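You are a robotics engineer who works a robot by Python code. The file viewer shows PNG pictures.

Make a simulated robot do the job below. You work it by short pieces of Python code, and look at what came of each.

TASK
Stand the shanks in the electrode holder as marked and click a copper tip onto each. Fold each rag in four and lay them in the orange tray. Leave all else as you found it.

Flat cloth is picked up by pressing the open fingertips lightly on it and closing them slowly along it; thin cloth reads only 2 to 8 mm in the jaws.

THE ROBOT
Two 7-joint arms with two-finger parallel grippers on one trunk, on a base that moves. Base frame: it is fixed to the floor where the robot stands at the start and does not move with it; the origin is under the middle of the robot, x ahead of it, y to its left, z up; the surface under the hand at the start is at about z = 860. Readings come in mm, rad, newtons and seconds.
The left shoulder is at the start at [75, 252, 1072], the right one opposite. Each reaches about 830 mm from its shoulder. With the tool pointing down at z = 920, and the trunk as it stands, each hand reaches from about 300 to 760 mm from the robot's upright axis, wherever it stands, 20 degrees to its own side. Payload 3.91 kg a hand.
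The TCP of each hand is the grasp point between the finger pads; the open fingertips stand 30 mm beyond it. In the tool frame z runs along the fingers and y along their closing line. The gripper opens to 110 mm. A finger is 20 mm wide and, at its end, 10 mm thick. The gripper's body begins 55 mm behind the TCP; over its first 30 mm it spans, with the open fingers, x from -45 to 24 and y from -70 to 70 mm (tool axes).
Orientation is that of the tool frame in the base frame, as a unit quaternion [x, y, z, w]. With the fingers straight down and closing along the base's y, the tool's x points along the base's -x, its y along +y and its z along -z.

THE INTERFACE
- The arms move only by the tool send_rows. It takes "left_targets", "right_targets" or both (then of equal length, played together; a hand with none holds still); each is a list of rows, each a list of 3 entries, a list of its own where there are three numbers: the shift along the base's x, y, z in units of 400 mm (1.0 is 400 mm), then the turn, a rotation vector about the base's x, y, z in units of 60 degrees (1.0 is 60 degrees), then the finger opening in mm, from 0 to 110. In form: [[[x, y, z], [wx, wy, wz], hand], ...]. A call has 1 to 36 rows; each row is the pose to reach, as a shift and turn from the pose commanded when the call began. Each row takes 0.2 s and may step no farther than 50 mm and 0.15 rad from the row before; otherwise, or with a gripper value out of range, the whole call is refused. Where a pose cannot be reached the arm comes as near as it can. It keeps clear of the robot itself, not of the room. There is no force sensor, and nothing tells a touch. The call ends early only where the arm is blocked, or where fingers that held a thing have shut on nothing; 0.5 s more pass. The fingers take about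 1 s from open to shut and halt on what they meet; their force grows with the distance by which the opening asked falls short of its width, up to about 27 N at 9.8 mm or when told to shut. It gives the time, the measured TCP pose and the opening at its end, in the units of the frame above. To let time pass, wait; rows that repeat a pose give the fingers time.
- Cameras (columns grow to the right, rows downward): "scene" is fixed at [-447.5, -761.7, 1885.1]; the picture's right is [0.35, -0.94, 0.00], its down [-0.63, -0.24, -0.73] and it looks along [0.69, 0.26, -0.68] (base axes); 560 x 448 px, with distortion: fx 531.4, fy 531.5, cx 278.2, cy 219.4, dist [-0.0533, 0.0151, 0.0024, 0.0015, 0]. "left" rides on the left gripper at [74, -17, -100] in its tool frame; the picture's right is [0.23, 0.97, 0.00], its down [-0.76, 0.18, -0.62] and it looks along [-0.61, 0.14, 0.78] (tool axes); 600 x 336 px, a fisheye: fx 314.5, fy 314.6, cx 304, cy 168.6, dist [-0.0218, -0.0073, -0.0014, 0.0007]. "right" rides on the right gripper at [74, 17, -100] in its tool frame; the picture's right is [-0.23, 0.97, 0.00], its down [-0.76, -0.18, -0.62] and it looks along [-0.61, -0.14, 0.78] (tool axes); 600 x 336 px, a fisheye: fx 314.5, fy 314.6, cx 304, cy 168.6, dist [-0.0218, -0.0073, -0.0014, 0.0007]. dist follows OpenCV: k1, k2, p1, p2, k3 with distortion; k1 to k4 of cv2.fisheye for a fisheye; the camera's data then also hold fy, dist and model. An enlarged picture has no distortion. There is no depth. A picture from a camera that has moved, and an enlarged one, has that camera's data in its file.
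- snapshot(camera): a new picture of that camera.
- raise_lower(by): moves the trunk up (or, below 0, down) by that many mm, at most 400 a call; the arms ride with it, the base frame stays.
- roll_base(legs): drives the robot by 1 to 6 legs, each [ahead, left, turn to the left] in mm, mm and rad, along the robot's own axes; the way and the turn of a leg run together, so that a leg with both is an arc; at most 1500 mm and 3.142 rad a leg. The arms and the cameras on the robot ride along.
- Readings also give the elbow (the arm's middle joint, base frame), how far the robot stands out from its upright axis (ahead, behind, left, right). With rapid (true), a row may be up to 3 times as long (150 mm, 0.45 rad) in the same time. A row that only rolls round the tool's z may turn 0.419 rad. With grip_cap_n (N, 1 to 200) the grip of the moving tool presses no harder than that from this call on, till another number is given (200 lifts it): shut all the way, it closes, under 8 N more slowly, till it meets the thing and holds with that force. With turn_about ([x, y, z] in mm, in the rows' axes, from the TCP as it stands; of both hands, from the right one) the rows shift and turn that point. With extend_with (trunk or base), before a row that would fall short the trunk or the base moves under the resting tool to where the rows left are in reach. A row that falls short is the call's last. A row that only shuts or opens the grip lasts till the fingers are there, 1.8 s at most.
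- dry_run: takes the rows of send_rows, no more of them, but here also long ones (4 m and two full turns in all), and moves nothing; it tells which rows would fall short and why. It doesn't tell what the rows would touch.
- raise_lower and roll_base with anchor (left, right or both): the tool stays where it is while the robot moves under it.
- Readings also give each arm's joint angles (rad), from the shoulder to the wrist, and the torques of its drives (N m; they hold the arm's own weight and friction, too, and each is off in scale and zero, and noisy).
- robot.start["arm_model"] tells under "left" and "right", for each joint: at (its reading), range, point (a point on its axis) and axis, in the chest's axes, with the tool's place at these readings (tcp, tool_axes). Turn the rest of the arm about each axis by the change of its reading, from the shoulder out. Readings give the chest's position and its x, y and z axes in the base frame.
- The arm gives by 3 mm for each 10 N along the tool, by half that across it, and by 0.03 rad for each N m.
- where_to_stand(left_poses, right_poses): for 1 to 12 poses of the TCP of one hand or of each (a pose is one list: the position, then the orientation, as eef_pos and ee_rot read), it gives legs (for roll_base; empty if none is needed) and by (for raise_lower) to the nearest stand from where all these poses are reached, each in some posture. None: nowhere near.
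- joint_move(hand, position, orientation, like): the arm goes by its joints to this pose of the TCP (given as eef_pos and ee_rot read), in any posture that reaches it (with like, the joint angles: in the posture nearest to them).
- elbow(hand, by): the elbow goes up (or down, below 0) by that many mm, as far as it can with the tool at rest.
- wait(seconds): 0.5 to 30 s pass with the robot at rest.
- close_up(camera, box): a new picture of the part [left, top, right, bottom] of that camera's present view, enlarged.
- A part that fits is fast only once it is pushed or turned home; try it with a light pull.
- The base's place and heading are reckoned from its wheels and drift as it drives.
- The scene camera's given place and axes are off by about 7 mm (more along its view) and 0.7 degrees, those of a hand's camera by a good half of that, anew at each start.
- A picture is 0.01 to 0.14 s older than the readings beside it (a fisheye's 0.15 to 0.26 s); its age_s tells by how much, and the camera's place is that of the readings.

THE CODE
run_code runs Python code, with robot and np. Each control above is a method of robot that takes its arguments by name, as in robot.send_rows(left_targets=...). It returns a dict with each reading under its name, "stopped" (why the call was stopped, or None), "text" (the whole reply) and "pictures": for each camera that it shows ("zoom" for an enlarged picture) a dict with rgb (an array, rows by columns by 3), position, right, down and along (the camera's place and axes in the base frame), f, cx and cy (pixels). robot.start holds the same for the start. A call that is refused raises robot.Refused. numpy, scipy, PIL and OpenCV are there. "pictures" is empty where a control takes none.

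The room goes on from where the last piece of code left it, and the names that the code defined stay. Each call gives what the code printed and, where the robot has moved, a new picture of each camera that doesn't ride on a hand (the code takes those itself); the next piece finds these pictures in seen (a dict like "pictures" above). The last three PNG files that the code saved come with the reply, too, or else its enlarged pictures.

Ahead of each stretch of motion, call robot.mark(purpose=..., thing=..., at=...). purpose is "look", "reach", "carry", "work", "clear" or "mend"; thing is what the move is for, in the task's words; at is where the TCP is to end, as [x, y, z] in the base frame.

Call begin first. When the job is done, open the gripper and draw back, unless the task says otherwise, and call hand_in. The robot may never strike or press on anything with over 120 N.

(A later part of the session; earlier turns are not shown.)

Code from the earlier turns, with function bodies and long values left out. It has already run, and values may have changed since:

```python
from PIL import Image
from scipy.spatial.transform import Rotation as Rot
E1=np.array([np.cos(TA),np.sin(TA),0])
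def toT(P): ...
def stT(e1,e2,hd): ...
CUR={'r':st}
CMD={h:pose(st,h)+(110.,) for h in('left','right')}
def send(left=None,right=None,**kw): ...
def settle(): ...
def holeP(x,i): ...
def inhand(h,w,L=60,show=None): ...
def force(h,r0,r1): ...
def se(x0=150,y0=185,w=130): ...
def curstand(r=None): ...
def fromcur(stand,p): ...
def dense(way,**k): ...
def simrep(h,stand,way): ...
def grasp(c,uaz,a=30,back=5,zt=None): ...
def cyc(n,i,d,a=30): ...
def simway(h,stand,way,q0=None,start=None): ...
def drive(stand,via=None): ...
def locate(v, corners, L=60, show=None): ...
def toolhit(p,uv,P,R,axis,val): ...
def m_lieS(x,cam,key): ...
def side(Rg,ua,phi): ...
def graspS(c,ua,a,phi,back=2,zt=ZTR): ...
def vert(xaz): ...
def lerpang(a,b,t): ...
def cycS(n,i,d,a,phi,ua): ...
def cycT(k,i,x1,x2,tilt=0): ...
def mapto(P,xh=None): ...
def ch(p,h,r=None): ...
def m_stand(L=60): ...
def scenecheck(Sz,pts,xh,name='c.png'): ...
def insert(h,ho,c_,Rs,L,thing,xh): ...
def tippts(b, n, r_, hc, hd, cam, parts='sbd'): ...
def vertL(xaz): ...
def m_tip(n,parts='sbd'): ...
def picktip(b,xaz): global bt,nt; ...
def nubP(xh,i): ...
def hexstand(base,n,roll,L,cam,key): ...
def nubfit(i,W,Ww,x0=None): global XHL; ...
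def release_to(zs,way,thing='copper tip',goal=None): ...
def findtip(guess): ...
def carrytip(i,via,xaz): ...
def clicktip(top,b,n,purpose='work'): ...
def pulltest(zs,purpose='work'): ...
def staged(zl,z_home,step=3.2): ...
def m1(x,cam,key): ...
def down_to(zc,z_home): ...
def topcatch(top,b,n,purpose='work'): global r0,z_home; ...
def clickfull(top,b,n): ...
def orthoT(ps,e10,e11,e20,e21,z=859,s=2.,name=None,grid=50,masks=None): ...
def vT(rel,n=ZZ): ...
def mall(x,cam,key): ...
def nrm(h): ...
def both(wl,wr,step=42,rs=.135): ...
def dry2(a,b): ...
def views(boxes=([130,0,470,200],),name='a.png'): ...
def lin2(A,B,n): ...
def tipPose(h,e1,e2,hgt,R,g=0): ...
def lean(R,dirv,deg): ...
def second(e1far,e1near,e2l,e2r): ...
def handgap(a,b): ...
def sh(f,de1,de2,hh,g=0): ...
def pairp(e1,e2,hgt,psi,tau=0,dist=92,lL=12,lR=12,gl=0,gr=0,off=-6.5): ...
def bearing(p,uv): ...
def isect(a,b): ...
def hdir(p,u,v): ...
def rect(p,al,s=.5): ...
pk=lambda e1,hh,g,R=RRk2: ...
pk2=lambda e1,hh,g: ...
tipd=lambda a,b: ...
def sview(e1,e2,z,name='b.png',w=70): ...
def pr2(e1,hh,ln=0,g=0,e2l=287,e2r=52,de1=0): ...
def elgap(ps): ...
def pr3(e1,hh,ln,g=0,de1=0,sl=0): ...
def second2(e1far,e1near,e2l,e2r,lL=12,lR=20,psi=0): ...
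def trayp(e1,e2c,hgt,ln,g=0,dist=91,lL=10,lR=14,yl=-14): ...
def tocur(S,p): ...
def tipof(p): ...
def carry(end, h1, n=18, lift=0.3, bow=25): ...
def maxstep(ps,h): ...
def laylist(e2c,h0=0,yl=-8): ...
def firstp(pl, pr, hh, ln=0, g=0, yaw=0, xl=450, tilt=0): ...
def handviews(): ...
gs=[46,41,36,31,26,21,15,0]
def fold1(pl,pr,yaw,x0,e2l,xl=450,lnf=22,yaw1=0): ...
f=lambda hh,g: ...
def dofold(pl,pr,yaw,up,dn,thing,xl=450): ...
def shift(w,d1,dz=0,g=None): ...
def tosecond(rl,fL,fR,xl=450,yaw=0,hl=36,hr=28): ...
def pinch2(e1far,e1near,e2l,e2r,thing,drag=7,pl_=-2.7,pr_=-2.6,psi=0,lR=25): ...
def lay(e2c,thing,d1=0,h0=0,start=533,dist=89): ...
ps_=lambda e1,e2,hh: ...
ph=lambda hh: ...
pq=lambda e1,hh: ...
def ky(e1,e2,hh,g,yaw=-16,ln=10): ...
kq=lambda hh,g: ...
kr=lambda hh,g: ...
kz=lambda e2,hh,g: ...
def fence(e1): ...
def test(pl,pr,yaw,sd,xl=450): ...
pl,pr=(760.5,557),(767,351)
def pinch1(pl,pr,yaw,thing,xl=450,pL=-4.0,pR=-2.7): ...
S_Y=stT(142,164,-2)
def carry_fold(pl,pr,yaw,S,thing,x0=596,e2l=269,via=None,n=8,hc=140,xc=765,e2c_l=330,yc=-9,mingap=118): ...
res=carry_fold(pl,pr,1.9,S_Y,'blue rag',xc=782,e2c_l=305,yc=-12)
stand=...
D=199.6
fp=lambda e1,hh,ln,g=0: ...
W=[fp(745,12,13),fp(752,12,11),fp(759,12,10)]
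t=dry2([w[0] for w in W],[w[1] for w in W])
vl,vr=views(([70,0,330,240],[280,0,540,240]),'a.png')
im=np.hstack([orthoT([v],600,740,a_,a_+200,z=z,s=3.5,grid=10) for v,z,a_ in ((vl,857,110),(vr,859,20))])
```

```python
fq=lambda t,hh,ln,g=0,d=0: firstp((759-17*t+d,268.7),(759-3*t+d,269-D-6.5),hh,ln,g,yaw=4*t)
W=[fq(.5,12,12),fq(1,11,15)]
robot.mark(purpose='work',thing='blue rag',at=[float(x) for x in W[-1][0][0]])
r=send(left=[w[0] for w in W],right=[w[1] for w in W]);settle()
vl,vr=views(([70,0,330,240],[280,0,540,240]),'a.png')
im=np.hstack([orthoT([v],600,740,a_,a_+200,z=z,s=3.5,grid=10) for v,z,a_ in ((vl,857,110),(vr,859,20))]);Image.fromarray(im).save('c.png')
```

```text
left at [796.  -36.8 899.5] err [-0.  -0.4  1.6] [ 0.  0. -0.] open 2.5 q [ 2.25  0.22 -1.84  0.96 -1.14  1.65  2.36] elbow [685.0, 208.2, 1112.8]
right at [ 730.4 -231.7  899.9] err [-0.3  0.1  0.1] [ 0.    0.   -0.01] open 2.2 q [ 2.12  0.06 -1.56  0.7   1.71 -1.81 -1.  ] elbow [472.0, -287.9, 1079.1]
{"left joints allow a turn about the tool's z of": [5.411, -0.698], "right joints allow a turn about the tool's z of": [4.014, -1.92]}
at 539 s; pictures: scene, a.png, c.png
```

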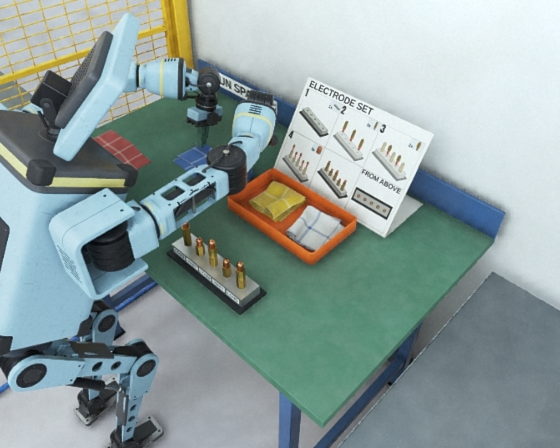

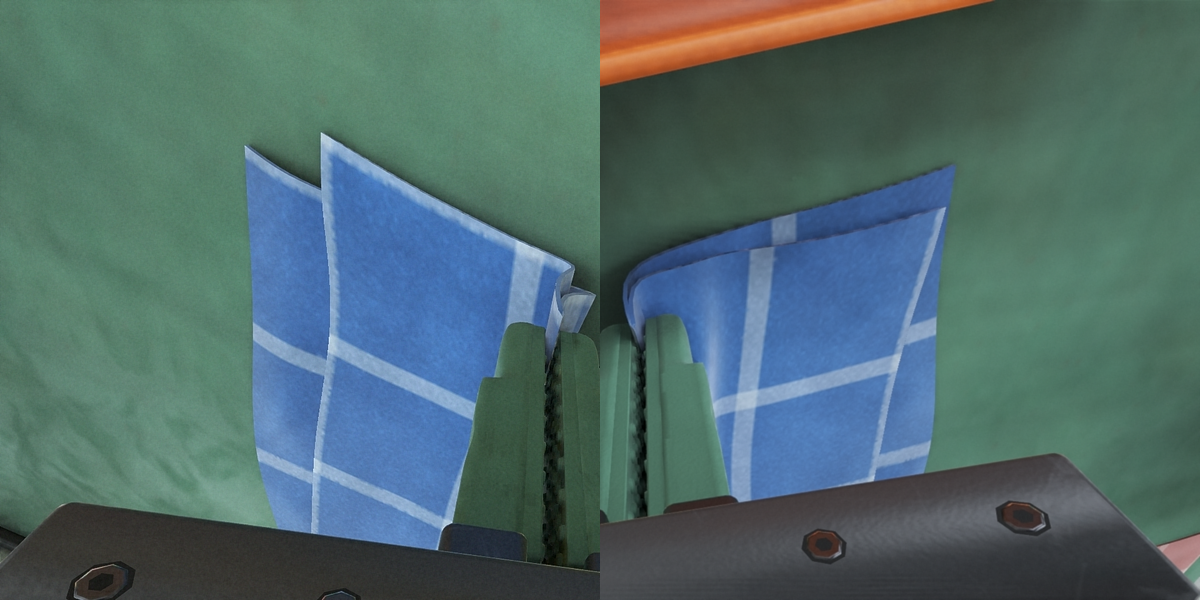

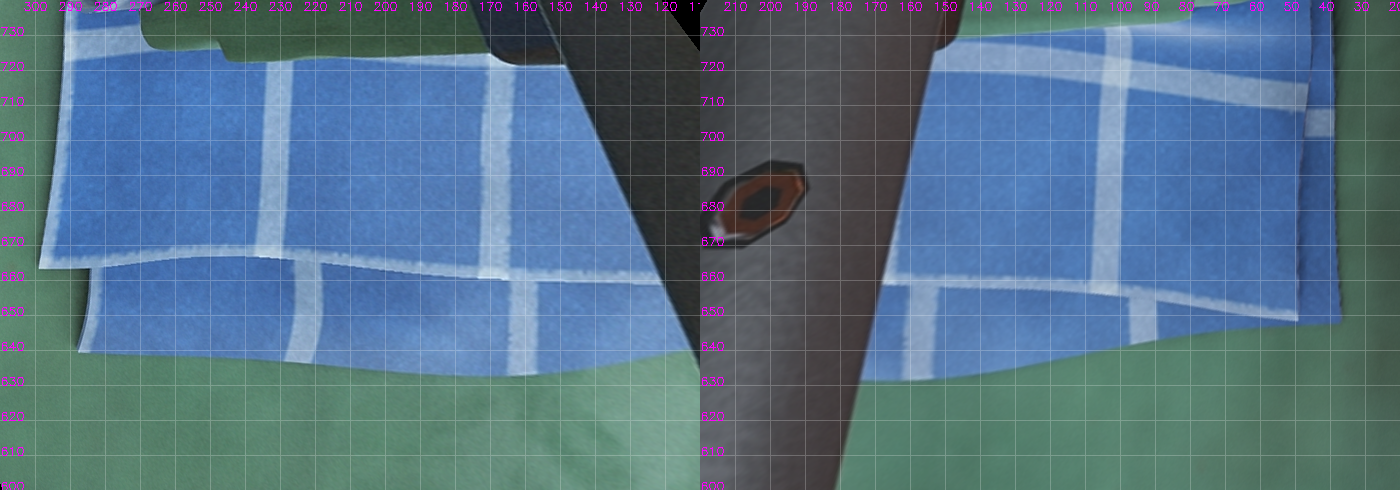

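```python
rlb=[fq(.3,12,14),fq(0,13,14,20),fq(0,32,10,24,9),fq(0,66,4,32,4)]
fL,fR=second2(757,647,172,165.5,6,25)
a,b,wl,wr=tosecond(rlb,fL,fR);a.insert(2,a[1]);b.insert(2,b[1]);t=dry2(a,b);print(len(a),handgap(a,b),maxstep(a,'left'),maxstep(b,'right'),t)
for h,w,f in(('left',wl,fL),('right',wr,fR)): print(simway(h,stand,w+[f(0,0),f(100,0)])[-5:])
```

```text
18 [113, 113, 113, 113, 113, 109, 105, 101, 98, 95, 89, 79, 73, 69, 68, 68, 67, 70] (30, 0.129) (31, 0.133) every row is in reach
[[   2.35    0.2    -1.75    0.96   -1.21    1.7     1.64    0.01  552.65  445.12 1139.89 1139.89  167.41    0.31]
 [   2.28    0.03   -1.71    0.76   -1.23    1.75    0.99    0.02  556.34  390.23 1121.21 1121.21  144.61    0.26]
 [   2.26    0.     -1.71    0.84   -1.3     1.64    0.85    0.    556.72  380.92 1112.17 1112.17  141.28    0.37]
 [   2.2     0.01   -1.73    0.86   -1.32    1.58    0.85    0.39  558.61  382.58 1093.85 1093.85  142.35    0.41]
 [   2.35   -0.03   -1.67    0.76   -1.26    1.74    0.82    0.04  550.17  370.82 1143.38 1106.62  135.94    0.26]]
[[   2.27    0.37   -1.53    1.54    1.62   -1.63    0.24    0.01  531.95 -188.11 1120.69 1109.84  176.08    0.38]
 [   2.28    0.33   -1.57    1.83    1.42   -1.56    1.22    0.01  536.01 -173.44 1122.06 1120.32  137.89    0.45]
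 [   2.24    0.23   -1.62    1.89    1.24   -1.54    1.65    0.01  544.6  -142.11 1107.98 1107.98  133.85    0.46]
 [   2.19    0.23   -1.67    1.89    1.18   -1.51    1.67    0.01  546.06 -141.23 1092.79 1092.79  156.12    0.49]
 [   2.34    0.23   -1.52    1.85    1.38   -1.62    1.59    0.01  538.16 -141.72 1146.28 1106.46   86.25    0.39]]
at 539 s; pictures: scene
```

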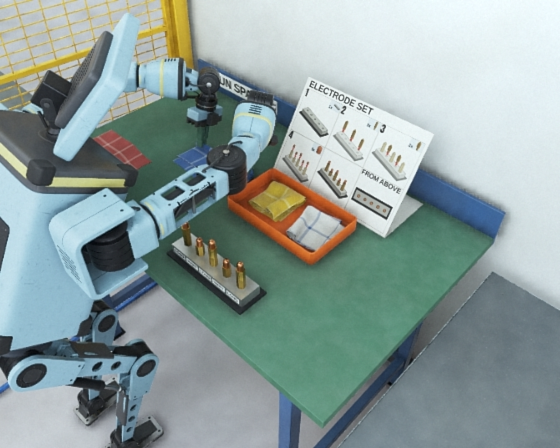

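```python
a[0],b[0]=fq(.45,12,14);a[1],b[1]=fq(0,13,14,0)
robot.mark(purpose='reach',thing='blue rag',at=[float(x) for x in fR(0,0)[0]])
a.insert(3,a[2]);b.insert(3,b[2])
r=send(left=a,right=b);settle();stand=curstand()
vl,vr=views(([70,0,530,280],),'a.png')
im=np.hstack([orthoT([v],610,800,20,320,z=z,s=2.6,grid=20) for v,z in ((vl,862),(vr,859))]);Image.fromarray(im).save('c.png')
```

```text
left at [ 768.1 -130.8  924.9] err [-0.6 -0.5  0.1] [ 0. -0. -0.] open 46.1 q [ 2.24 -0.   -1.7   0.82 -1.31  1.64  0.83] elbow [656.2, 138.2, 1112.0]
right at [649.4 -87.9 919.7] err [-0.4  0.3  0.3] [ 0. -0.  0.] open 45.7 q [ 2.25  0.23 -1.65  1.88  1.24 -1.51  1.65] elbow [445.0, -335.9, 1116.0]
{"left joints allow a turn about the tool's z of": [3.84, -2.269], "right joints allow a turn about the tool's z of": [1.571, -4.712]}
at 544 s; pictures: scene, a.png, c.png
```

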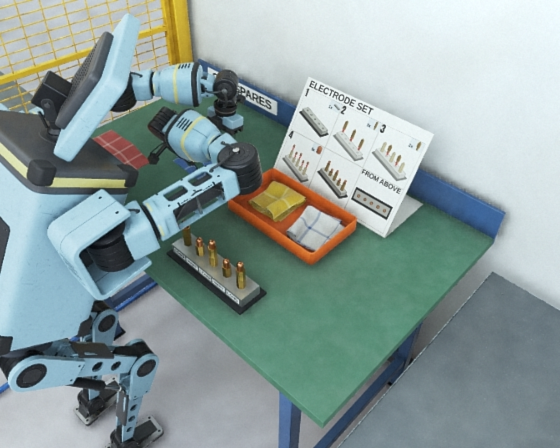

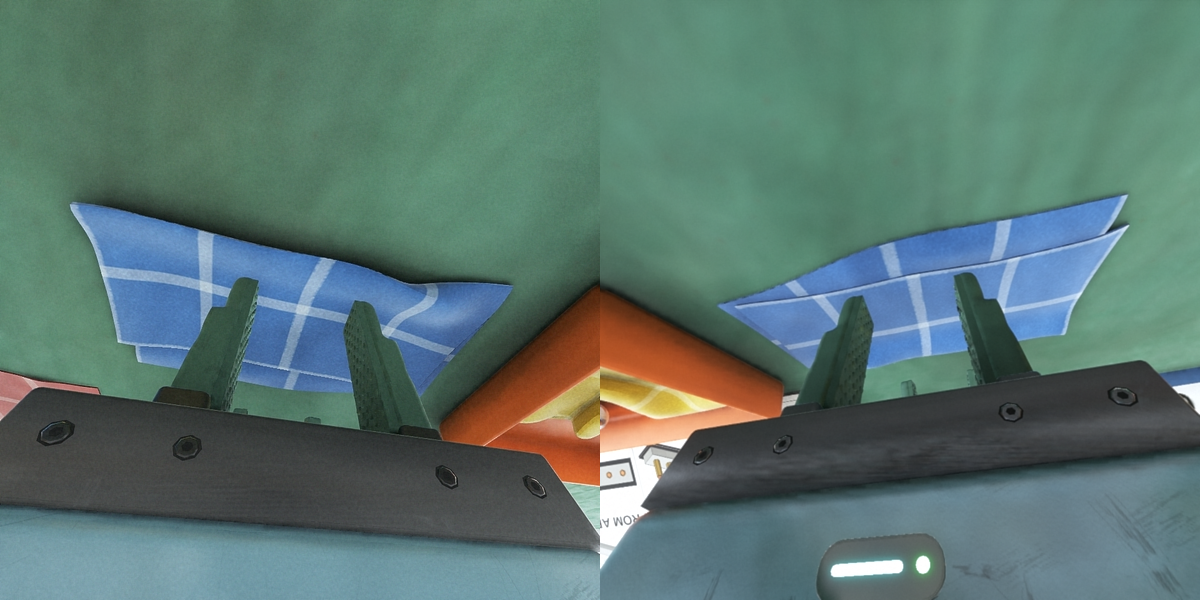

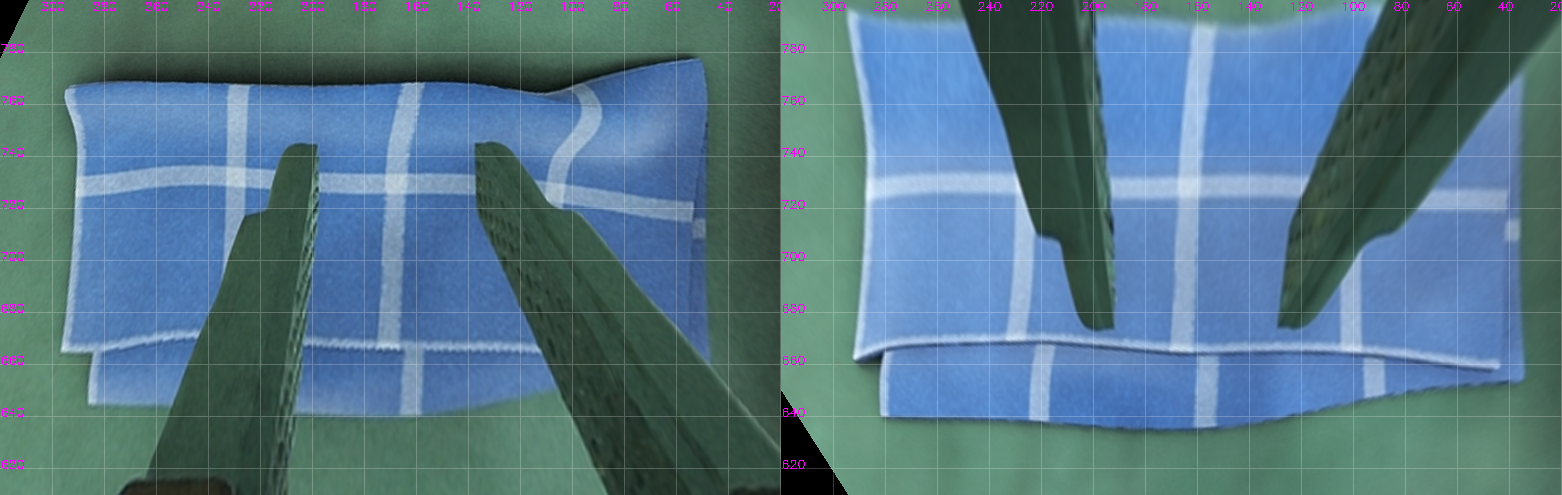

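```python
def pinch2(e1far,e1near,e2l,e2r,thing,drag=0,pl_=-2.7,pr_=-2.6,psi=0,lR=25,lL=12):
    c_,s_=np.cos(np.radians(psi)),np.sin(np.radians(psi))
    fL,fR=second2(e1far,e1near,e2l,e2r,lL,lR,psi);f0,_=second2(e1far-drag*c_,e1near,e2l-drag*s_,e2r,lL,lR,psi)
    robot.mark(purpose='reach',thing=thing,at=[float(x) for x in fR(0,0)[0]]);r0=CUR['r']
    if drag: a=[f0(14,46),f0(pl_+1.5,46),f0(pl_+1.2,46),fL(pl_+1,46),fL(pl_,46)];b=[fR(20,46),fR(12,46),fR(7,46),fR(3,46),fR(pr_,46)]
    else: a=[fL(16,46),fL(4,46),fL(pl_,46)];b=[fR(12,46),fR(4,46),fR(pr_,46)]
    r=send(left=a+[fL(pl_,g) for g in gs],right=b+[fR(pr_,g) for g in gs]);print(force('left',r0,r)[0],force('right',r0,r)[0])
    return r,fL,fR
r,fL,fR=pinch2(758,652,173,166.5,'blue rag',lL=6,pr_=-2.3)
vl,vr=views(([70,0,530,280],),'a.png')
im=np.hstack([orthoT([v],610,800,20,320,z=z,s=2.6,grid=20) for v,z in ((vl,862),(vr,859))]);Image.fromarray(im).save('c.png')
```

```text
left at [ 769.2 -130.5  888.2] err [-0.8 -0.7  2.1] [-0.01  0.   -0.  ] open 0.0 q [ 2.18  0.   -1.72  0.83 -1.34  1.58  0.83] elbow [659.0, 140.0, 1093.0]
right at [654.4 -89.4 891. ] err [-0.4 -0.3  1.9] [ 0.   -0.01 -0.01] open 4.0 q [ 2.19  0.22 -1.69  1.86  1.18 -1.48  1.66] elbow [448.2, -335.0, 1097.9]
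{"left joints allow a turn about the tool's z of": [3.84, -2.269], "right joints allow a turn about the tool's z of": [1.745, -4.712]}
[ 0.11  0.73 -4.21] [-0.28  2.14 -3.66]
at 553 s; pictures: scene, a.png, c.png
```

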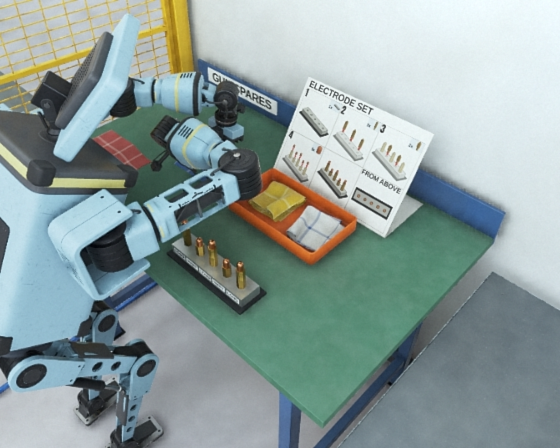

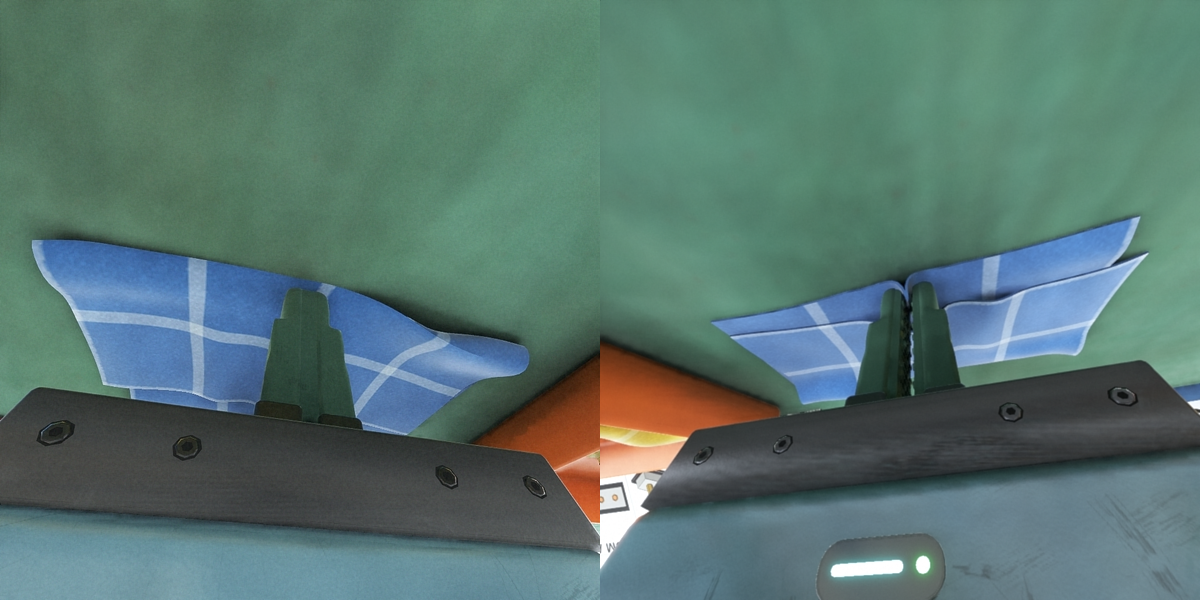

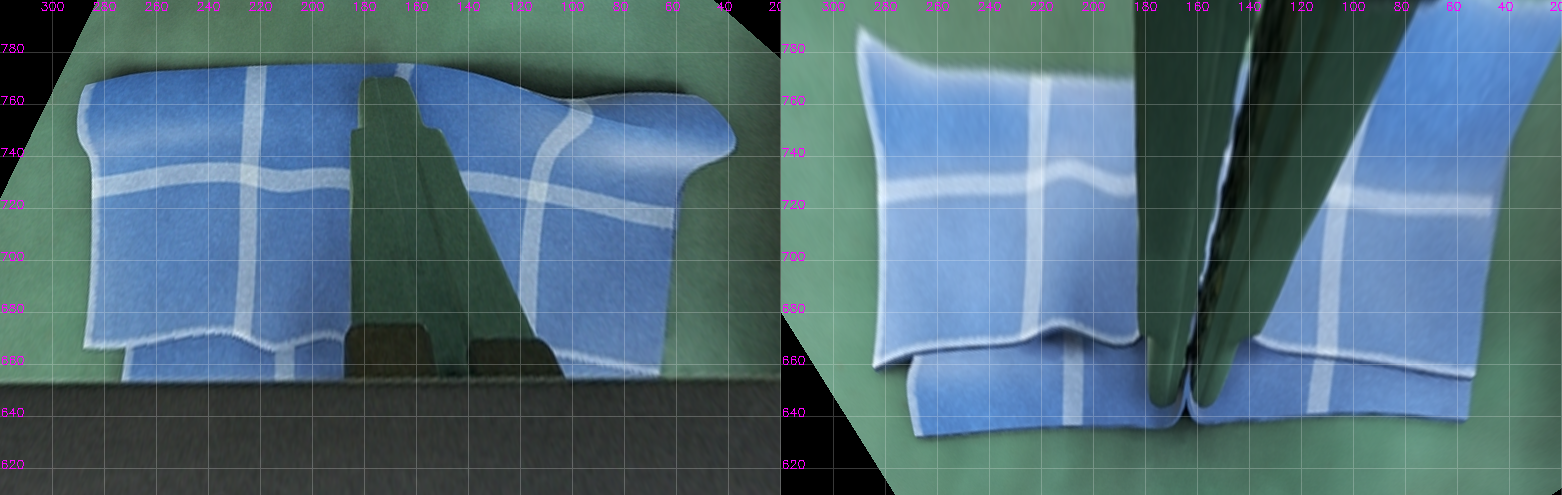

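```python
fL,_=second2(750,652,173,166.5,12,25)
robot.mark(purpose='mend',thing='blue rag',at=[float(x) for x in fL(0,0)[0]]);r0=CUR['r']
r=send(left=[fL(9,0),fL(10,46),fL(3,46),fL(-4,46)]+[fL(-4,g) for g in gs]);print(force('left',r0,r)[0])
vl,vr=views(([70,0,530,280],),'a.png')
im=np.hstack([orthoT([v],610,800,20,320,z=z,s=2.6,grid=20) for v,z in ((vl,862),(vr,859))]);Image.fromarray(im).save('c.png')
```

```text
left at [ 764.1 -129.5  889.5] err [-1.3 -1.6  4.1] [-0. -0.  0.] open 6.1 q [ 2.16 -0.06 -1.7   0.67 -1.29  1.68  0.76] elbow [648.1, 120.9, 1085.9]
{"left joints allow a turn about the tool's z of": [3.665, -2.269]}
[-0.26  2.18 -4.32]
at 560 s; pictures: scene, a.png, c.png
```

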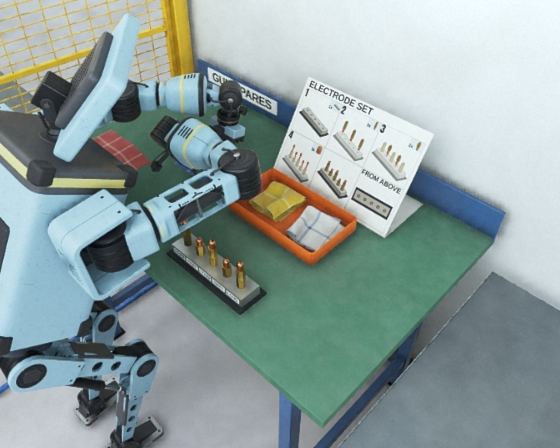

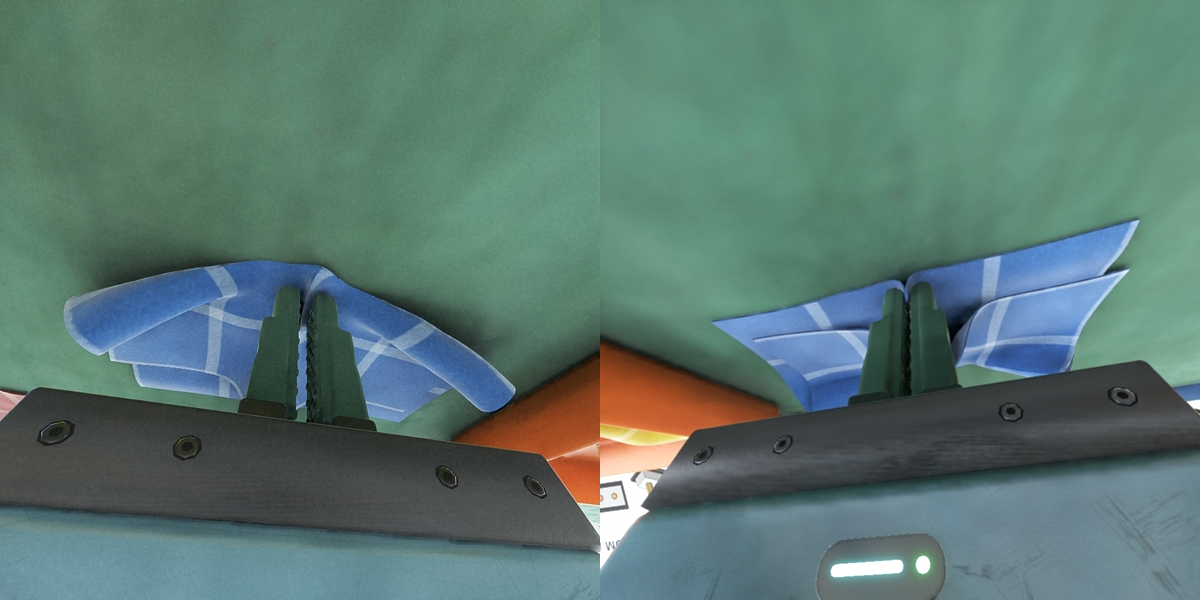

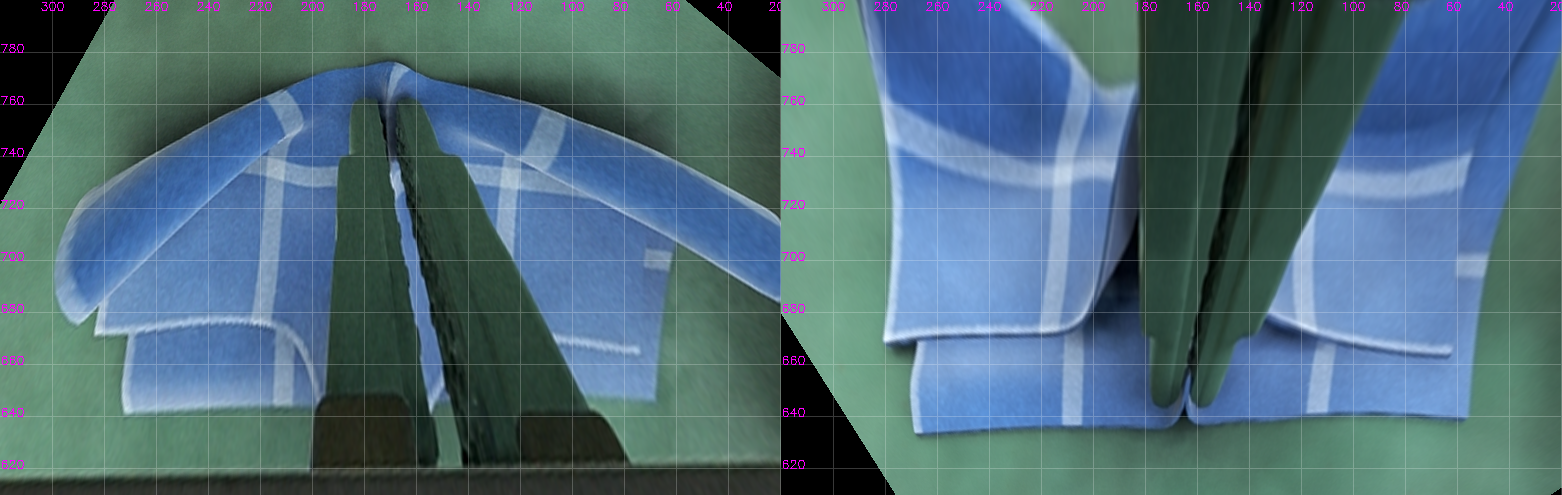

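```python
S_R=stT(138,-112,-4)
end=[tocur(S_R,p) for p in trayp(556,-233,170,-1,dist=97,lL=9,lR=16)]
keep=dict(CMD);s=(fL(6,0),fR(6,0));CMD['left'],CMD['right']=s
a,b=carry(end,165,n=18,lift=.34);CMD.update(keep);a=[s[0]]+a;b=[s[1]]+b
t=dry2(a,b);print(maxstep(a,'left'),maxstep(b,'right'),min(handgap(a,b)),tipd(a,b),t,min(elgap(b)))
if t.startswith('every'):
    robot.mark(purpose='carry',thing='blue rag',at=[float(x) for x in fromcur(S_R,b[-1])[0]])
    r=send(left=a,right=b);settle()
    vl,vr=views(([150,0,450,240],),'a.png');p=sview(560,50,960,w=60)
    print([toT(tipof(CMD[h])).round() for h in CMD])
```

```text
(27, 0.096) (27, 0.113) 49 [98, 98, 98, 98, 98, 98, 98, 98, 98, 98, 98, 97, 97, 97, 97, 97, 97, 97, 97] every row is in reach 136
left at [ 566.4 -113.  1057.5] err [-0.6 -0.3 -0.2] [-0.  0. -0.] open 2.2 q [ 2.66  0.19 -1.68  1.69 -1.04  1.36  2.85] elbow [641.0, 216.0, 1248.0]
right at [ 527.8 -222.  1058.5] err [-0.3  0.1 -0.3] [0. 0. 0.] open 2.2 q [ 2.25  0.81 -1.21  2.    1.96 -1.68 -0.37] elbow [300.0, -463.1, 1121.9]
{"left joints allow a turn about the tool's z of": [5.934, -0.349], "right joints allow a turn about the tool's z of": [3.491, -2.618]}
[array([ 568.,  107., 1028.]), array([ 573.,    4., 1030.])]
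at 565 s; pictures: scene, a.png, b.png
```

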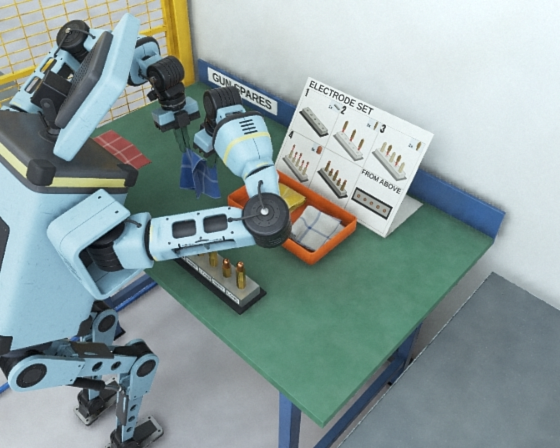

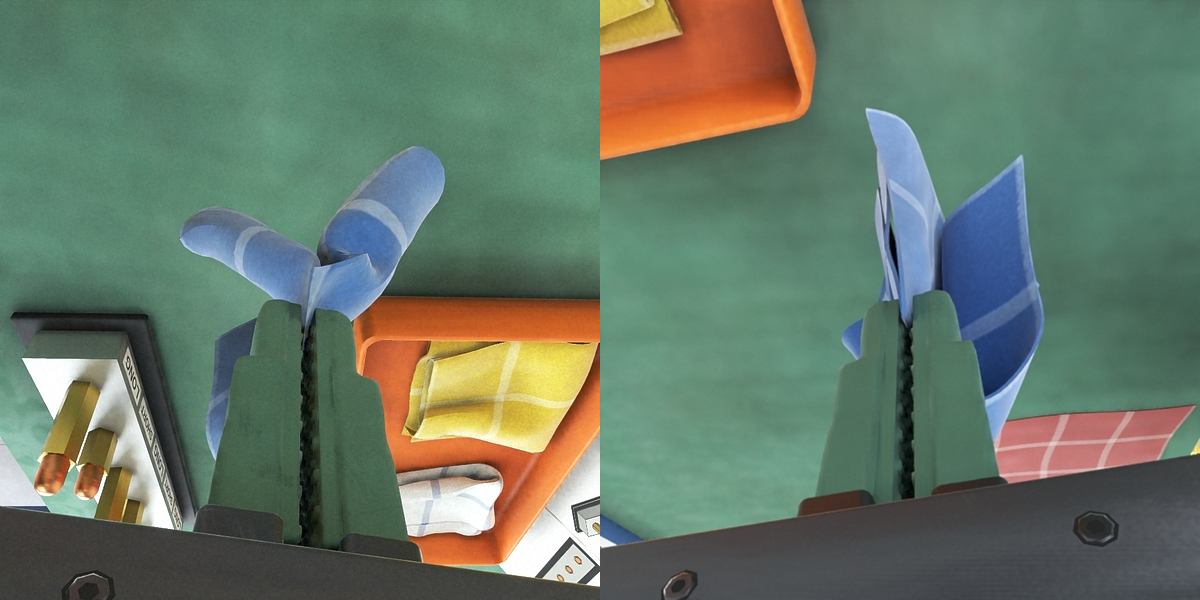

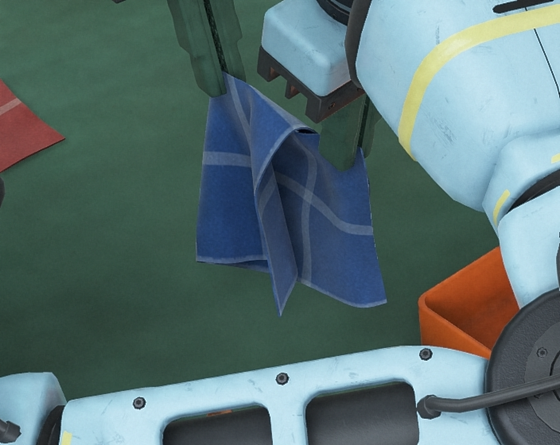

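```python
r=drive(S_R);settle();stand=curstand()
vl,vr=handviews();p=sview(620,-230,920,w=60)
im=np.hstack([orthoT([v],480,820,-340,0,z=857+45,s=1.6) for v in (vl,vr,p)]);Image.fromarray(im).save('c.png')
Image.fromarray(np.hstack([vl['rgb'],vr['rgb']])).save('a.png');print([toT(tipof(CMD[h])).round() for h in CMD],r['left_opening'],r['right_opening'])
```

```text
legs [[   4.19 -277.12   -0.05]] stopped None now [  81.2 -154.   -26.1] wanted [  85.  -156.1  -26.4] {} [490.0, 310.0, 340.0, 550.0] [134.6, -177.3, 1088.3]
[array([ 556., -187., 1028.]), array([ 556., -290., 1031.])] 2.2 2.2
at 571 s; pictures: scene, b.png, c.png, a.png
```

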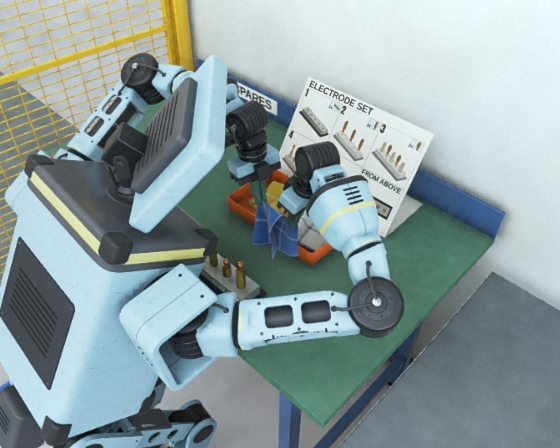

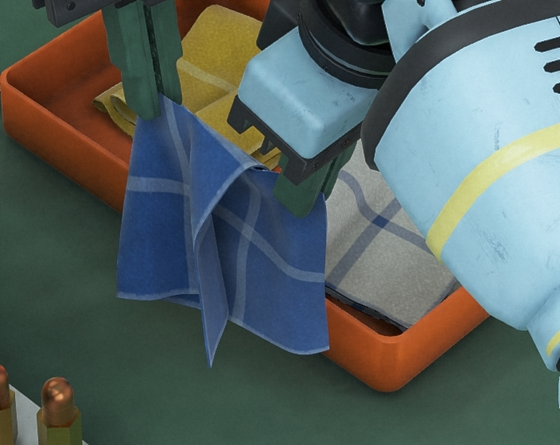

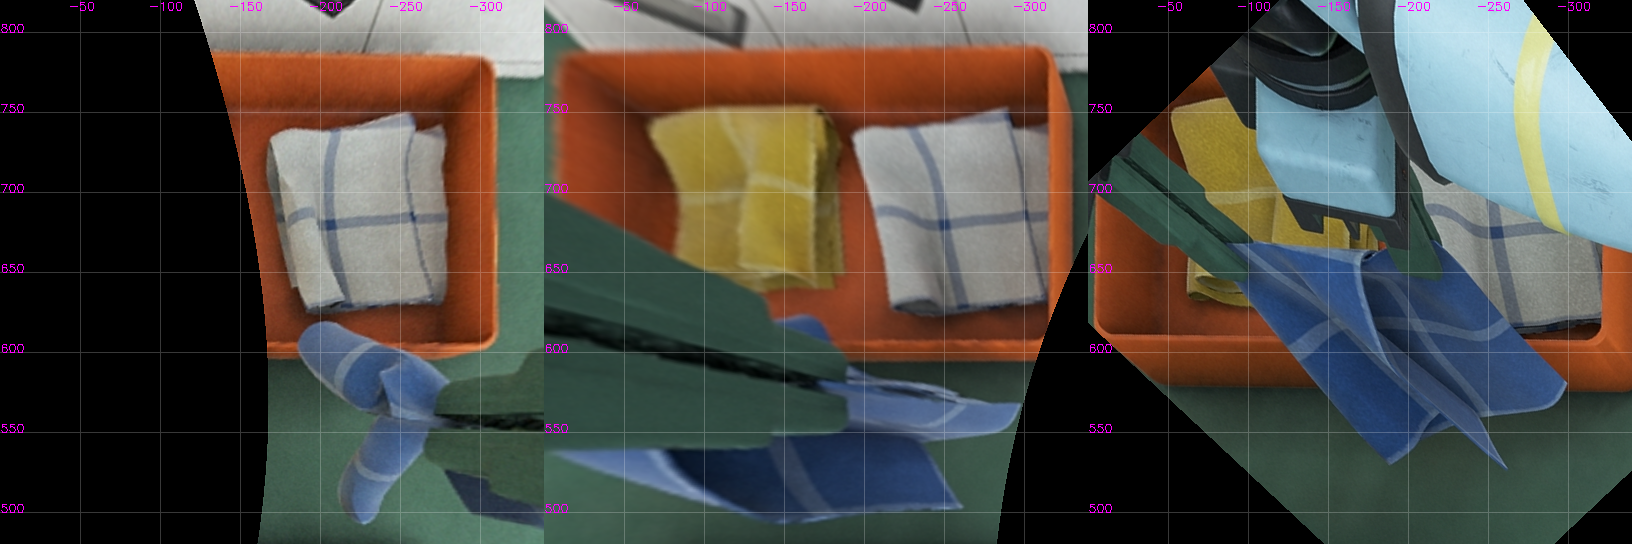

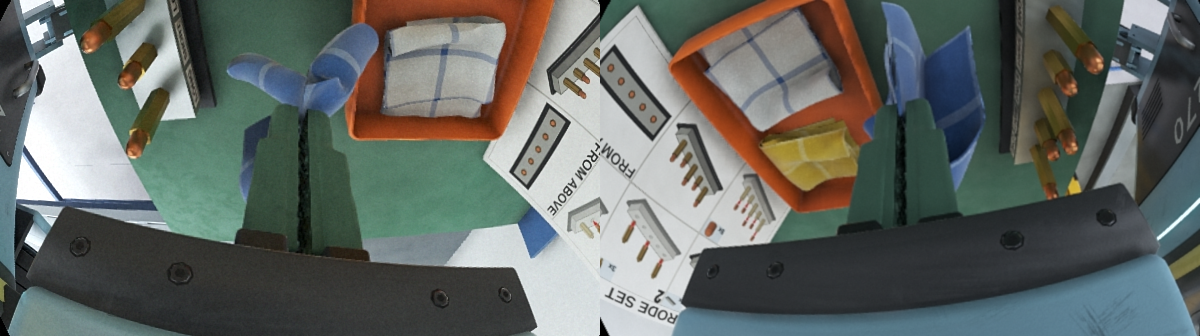

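```python
e2c=-226.5
def tp(e,h,ln,g=0,tau=0,de2=0):
    l,r_=pairp(e,e2c+42+de2,h,90,tau,97,9,16,g,g);o=[]
    for (P,R,g_),y in ((l,-14),(r_,0)):
        tip=P+30*R[:,2];R2=lean(R@Rot.from_rotvec([0,0,-np.radians(y)]).as_matrix(),E1,ln);o.append((tip-30*R2[:,2],R2,g_))
    return o
W=[tp(536,144,2),tp(538,121,3),tp(578,113,3),tp(622,106,4),tp(655,98,5)]
a,b=both([w[0] for w in W],[w[1] for w in W],step=17,rs=.12);t=dry2(a,b);print(len(a),t,min(elgap(a)),min(elgap(b)))
if t.startswith('every'):
    robot.mark(purpose='carry',thing='blue rag',at=[float(x) for x in tp(742,30,11)[1][0]])
    r=send(left=a,right=b);settle()
    vl,vr=views(([130,0,470,240],),'a.png');p=sview(640,-230,910,w=55)
```

```text
12 every row is in reach 85 88
left at [ 539.1 -417.4  985.3] err [-0.9 -0.7 -0.2] [-0. -0. -0.] open 2.2 q [ 2.44  0.12 -1.77  1.32 -1.08  1.4   2.54] elbow [551.2, -90.0, 1182.0]
right at [ 494.9 -524.9  986.6] err [-0.7 -0.8 -0. ] [ 0.01 -0.   -0.  ] open 2.2 q [ 2.1   0.64 -1.3   1.59  1.82 -1.67 -0.63] elbow [216.2, -695.0, 1086.0]
{"left joints allow a turn about the tool's z of": [5.585, -0.524], "right joints allow a turn about the tool's z of": [3.665, -2.269]}
at 574 s; pictures: scene, a.png, b.png
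```

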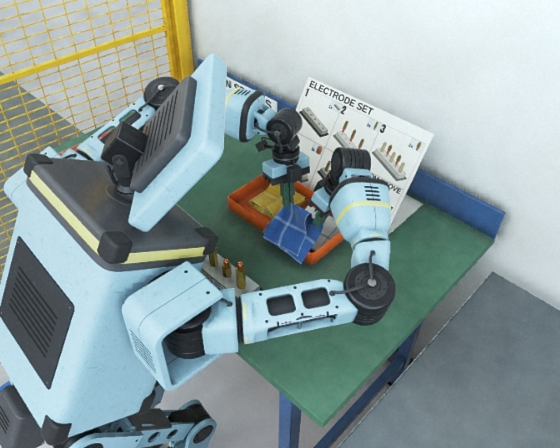

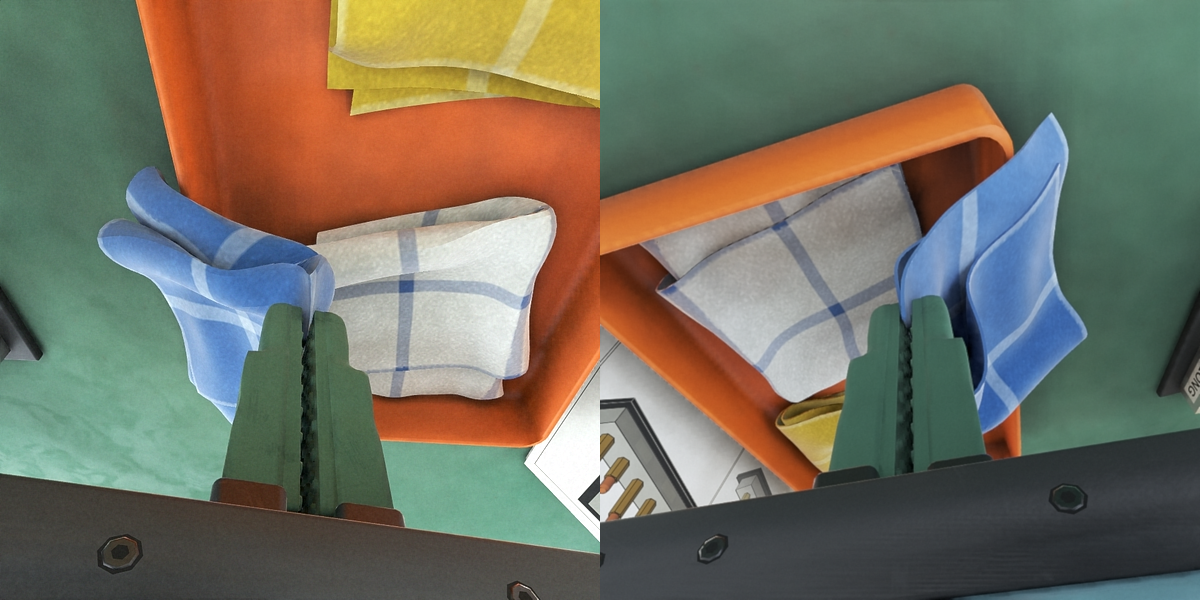

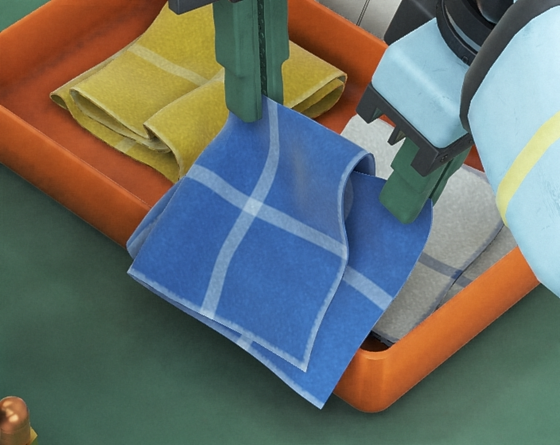

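```python
W=[tp(682,85,6),tp(707,66,7),tp(728,47,9),tp(743,31,11)]
a,b=both([w[0] for w in W],[w[1] for w in W],step=16,rs=.12);t=dry2(a,b);print(len(a),t)
if t.startswith('every'):
    r=send(left=a,right=b);settle()
    vl,vr=views(([100,0,500,240],),'a.png');p=sview(680,-230,890,w=55)
```

```text
9 every row is in reach
left at [ 624.  -452.1  917.7] err [-0.2 -0.8 -0.4] [-0.  0.  0.] open 2.2 q [ 2.22 -0.14 -1.79  0.56 -1.07  1.58  2.1 ] elbow [517.9, -170.8, 1105.0]
right at [ 578.9 -558.9  918.4] err [-0.9 -0.2 -0.8] [-0.   -0.01 -0.  ] open 2.2 q [ 2.06  0.37 -1.38  1.    1.78 -1.7  -0.96] elbow [285.1, -638.0, 1066.0]
{"left joints allow a turn about the tool's z of": [5.061, -0.873], "right joints allow a turn about the tool's z of": [4.014, -1.92]}
at 577 s; pictures: scene, a.png, b.png
```

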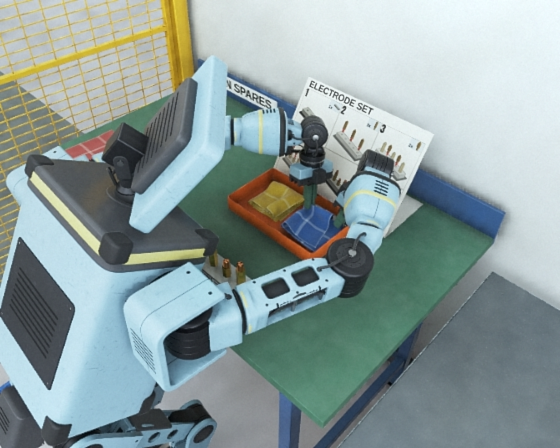

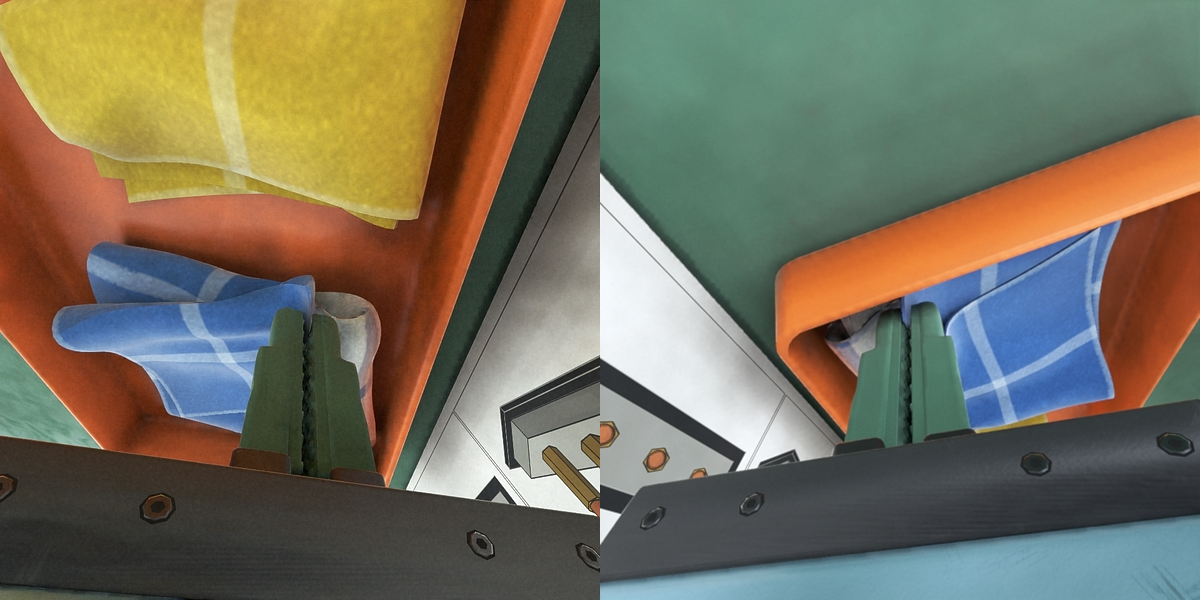

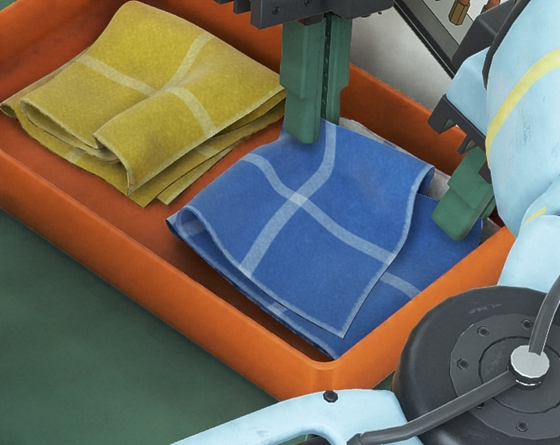

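```python
W=[tp(743,32,11,20),tp(743,32,11,20),tp(747,50,10,24),tp(742,80,6,30),tp(728,110,0,40)]
robot.mark(purpose='clear',thing='blue rag',at=[float(x) for x in W[-1][1][0]])
r=send(left=[w[0] for w in W],right=[w[1] for w in W]);settle()
vl,vr=views(([140,0,440,220],[200,0,500,220]),'a.png')
p=sview(690,-230,880,w=50)
im=np.hstack([orthoT([v],590,810,-340,-120,z=880,s=2.5,grid=20) for v in (vl,vr,p)]);Image.fromarray(im).save('c.png')
```

```text
left at [ 604.6 -444.3  997.4] err [-0.5 -0.8 -0.3] [ 0. -0. -0.] open 39.6 q [ 2.43  0.02 -1.78  0.99 -1.12  1.46  2.33] elbow [537.1, -121.0, 1172.0]
right at [ 560.4 -551.7  998.6] err [-0.4 -0.8 -0.2] [-0.  0. -0.] open 40.3 q [ 2.18  0.51 -1.34  1.29  1.76 -1.66 -0.81] elbow [252.0, -667.9, 1102.1]
{"left joints allow a turn about the tool's z of": [5.236, -0.698], "right joints allow a turn about the tool's z of": [3.84, -2.094]}
at 579 s; pictures: scene, a.png, b.png, c.png
```

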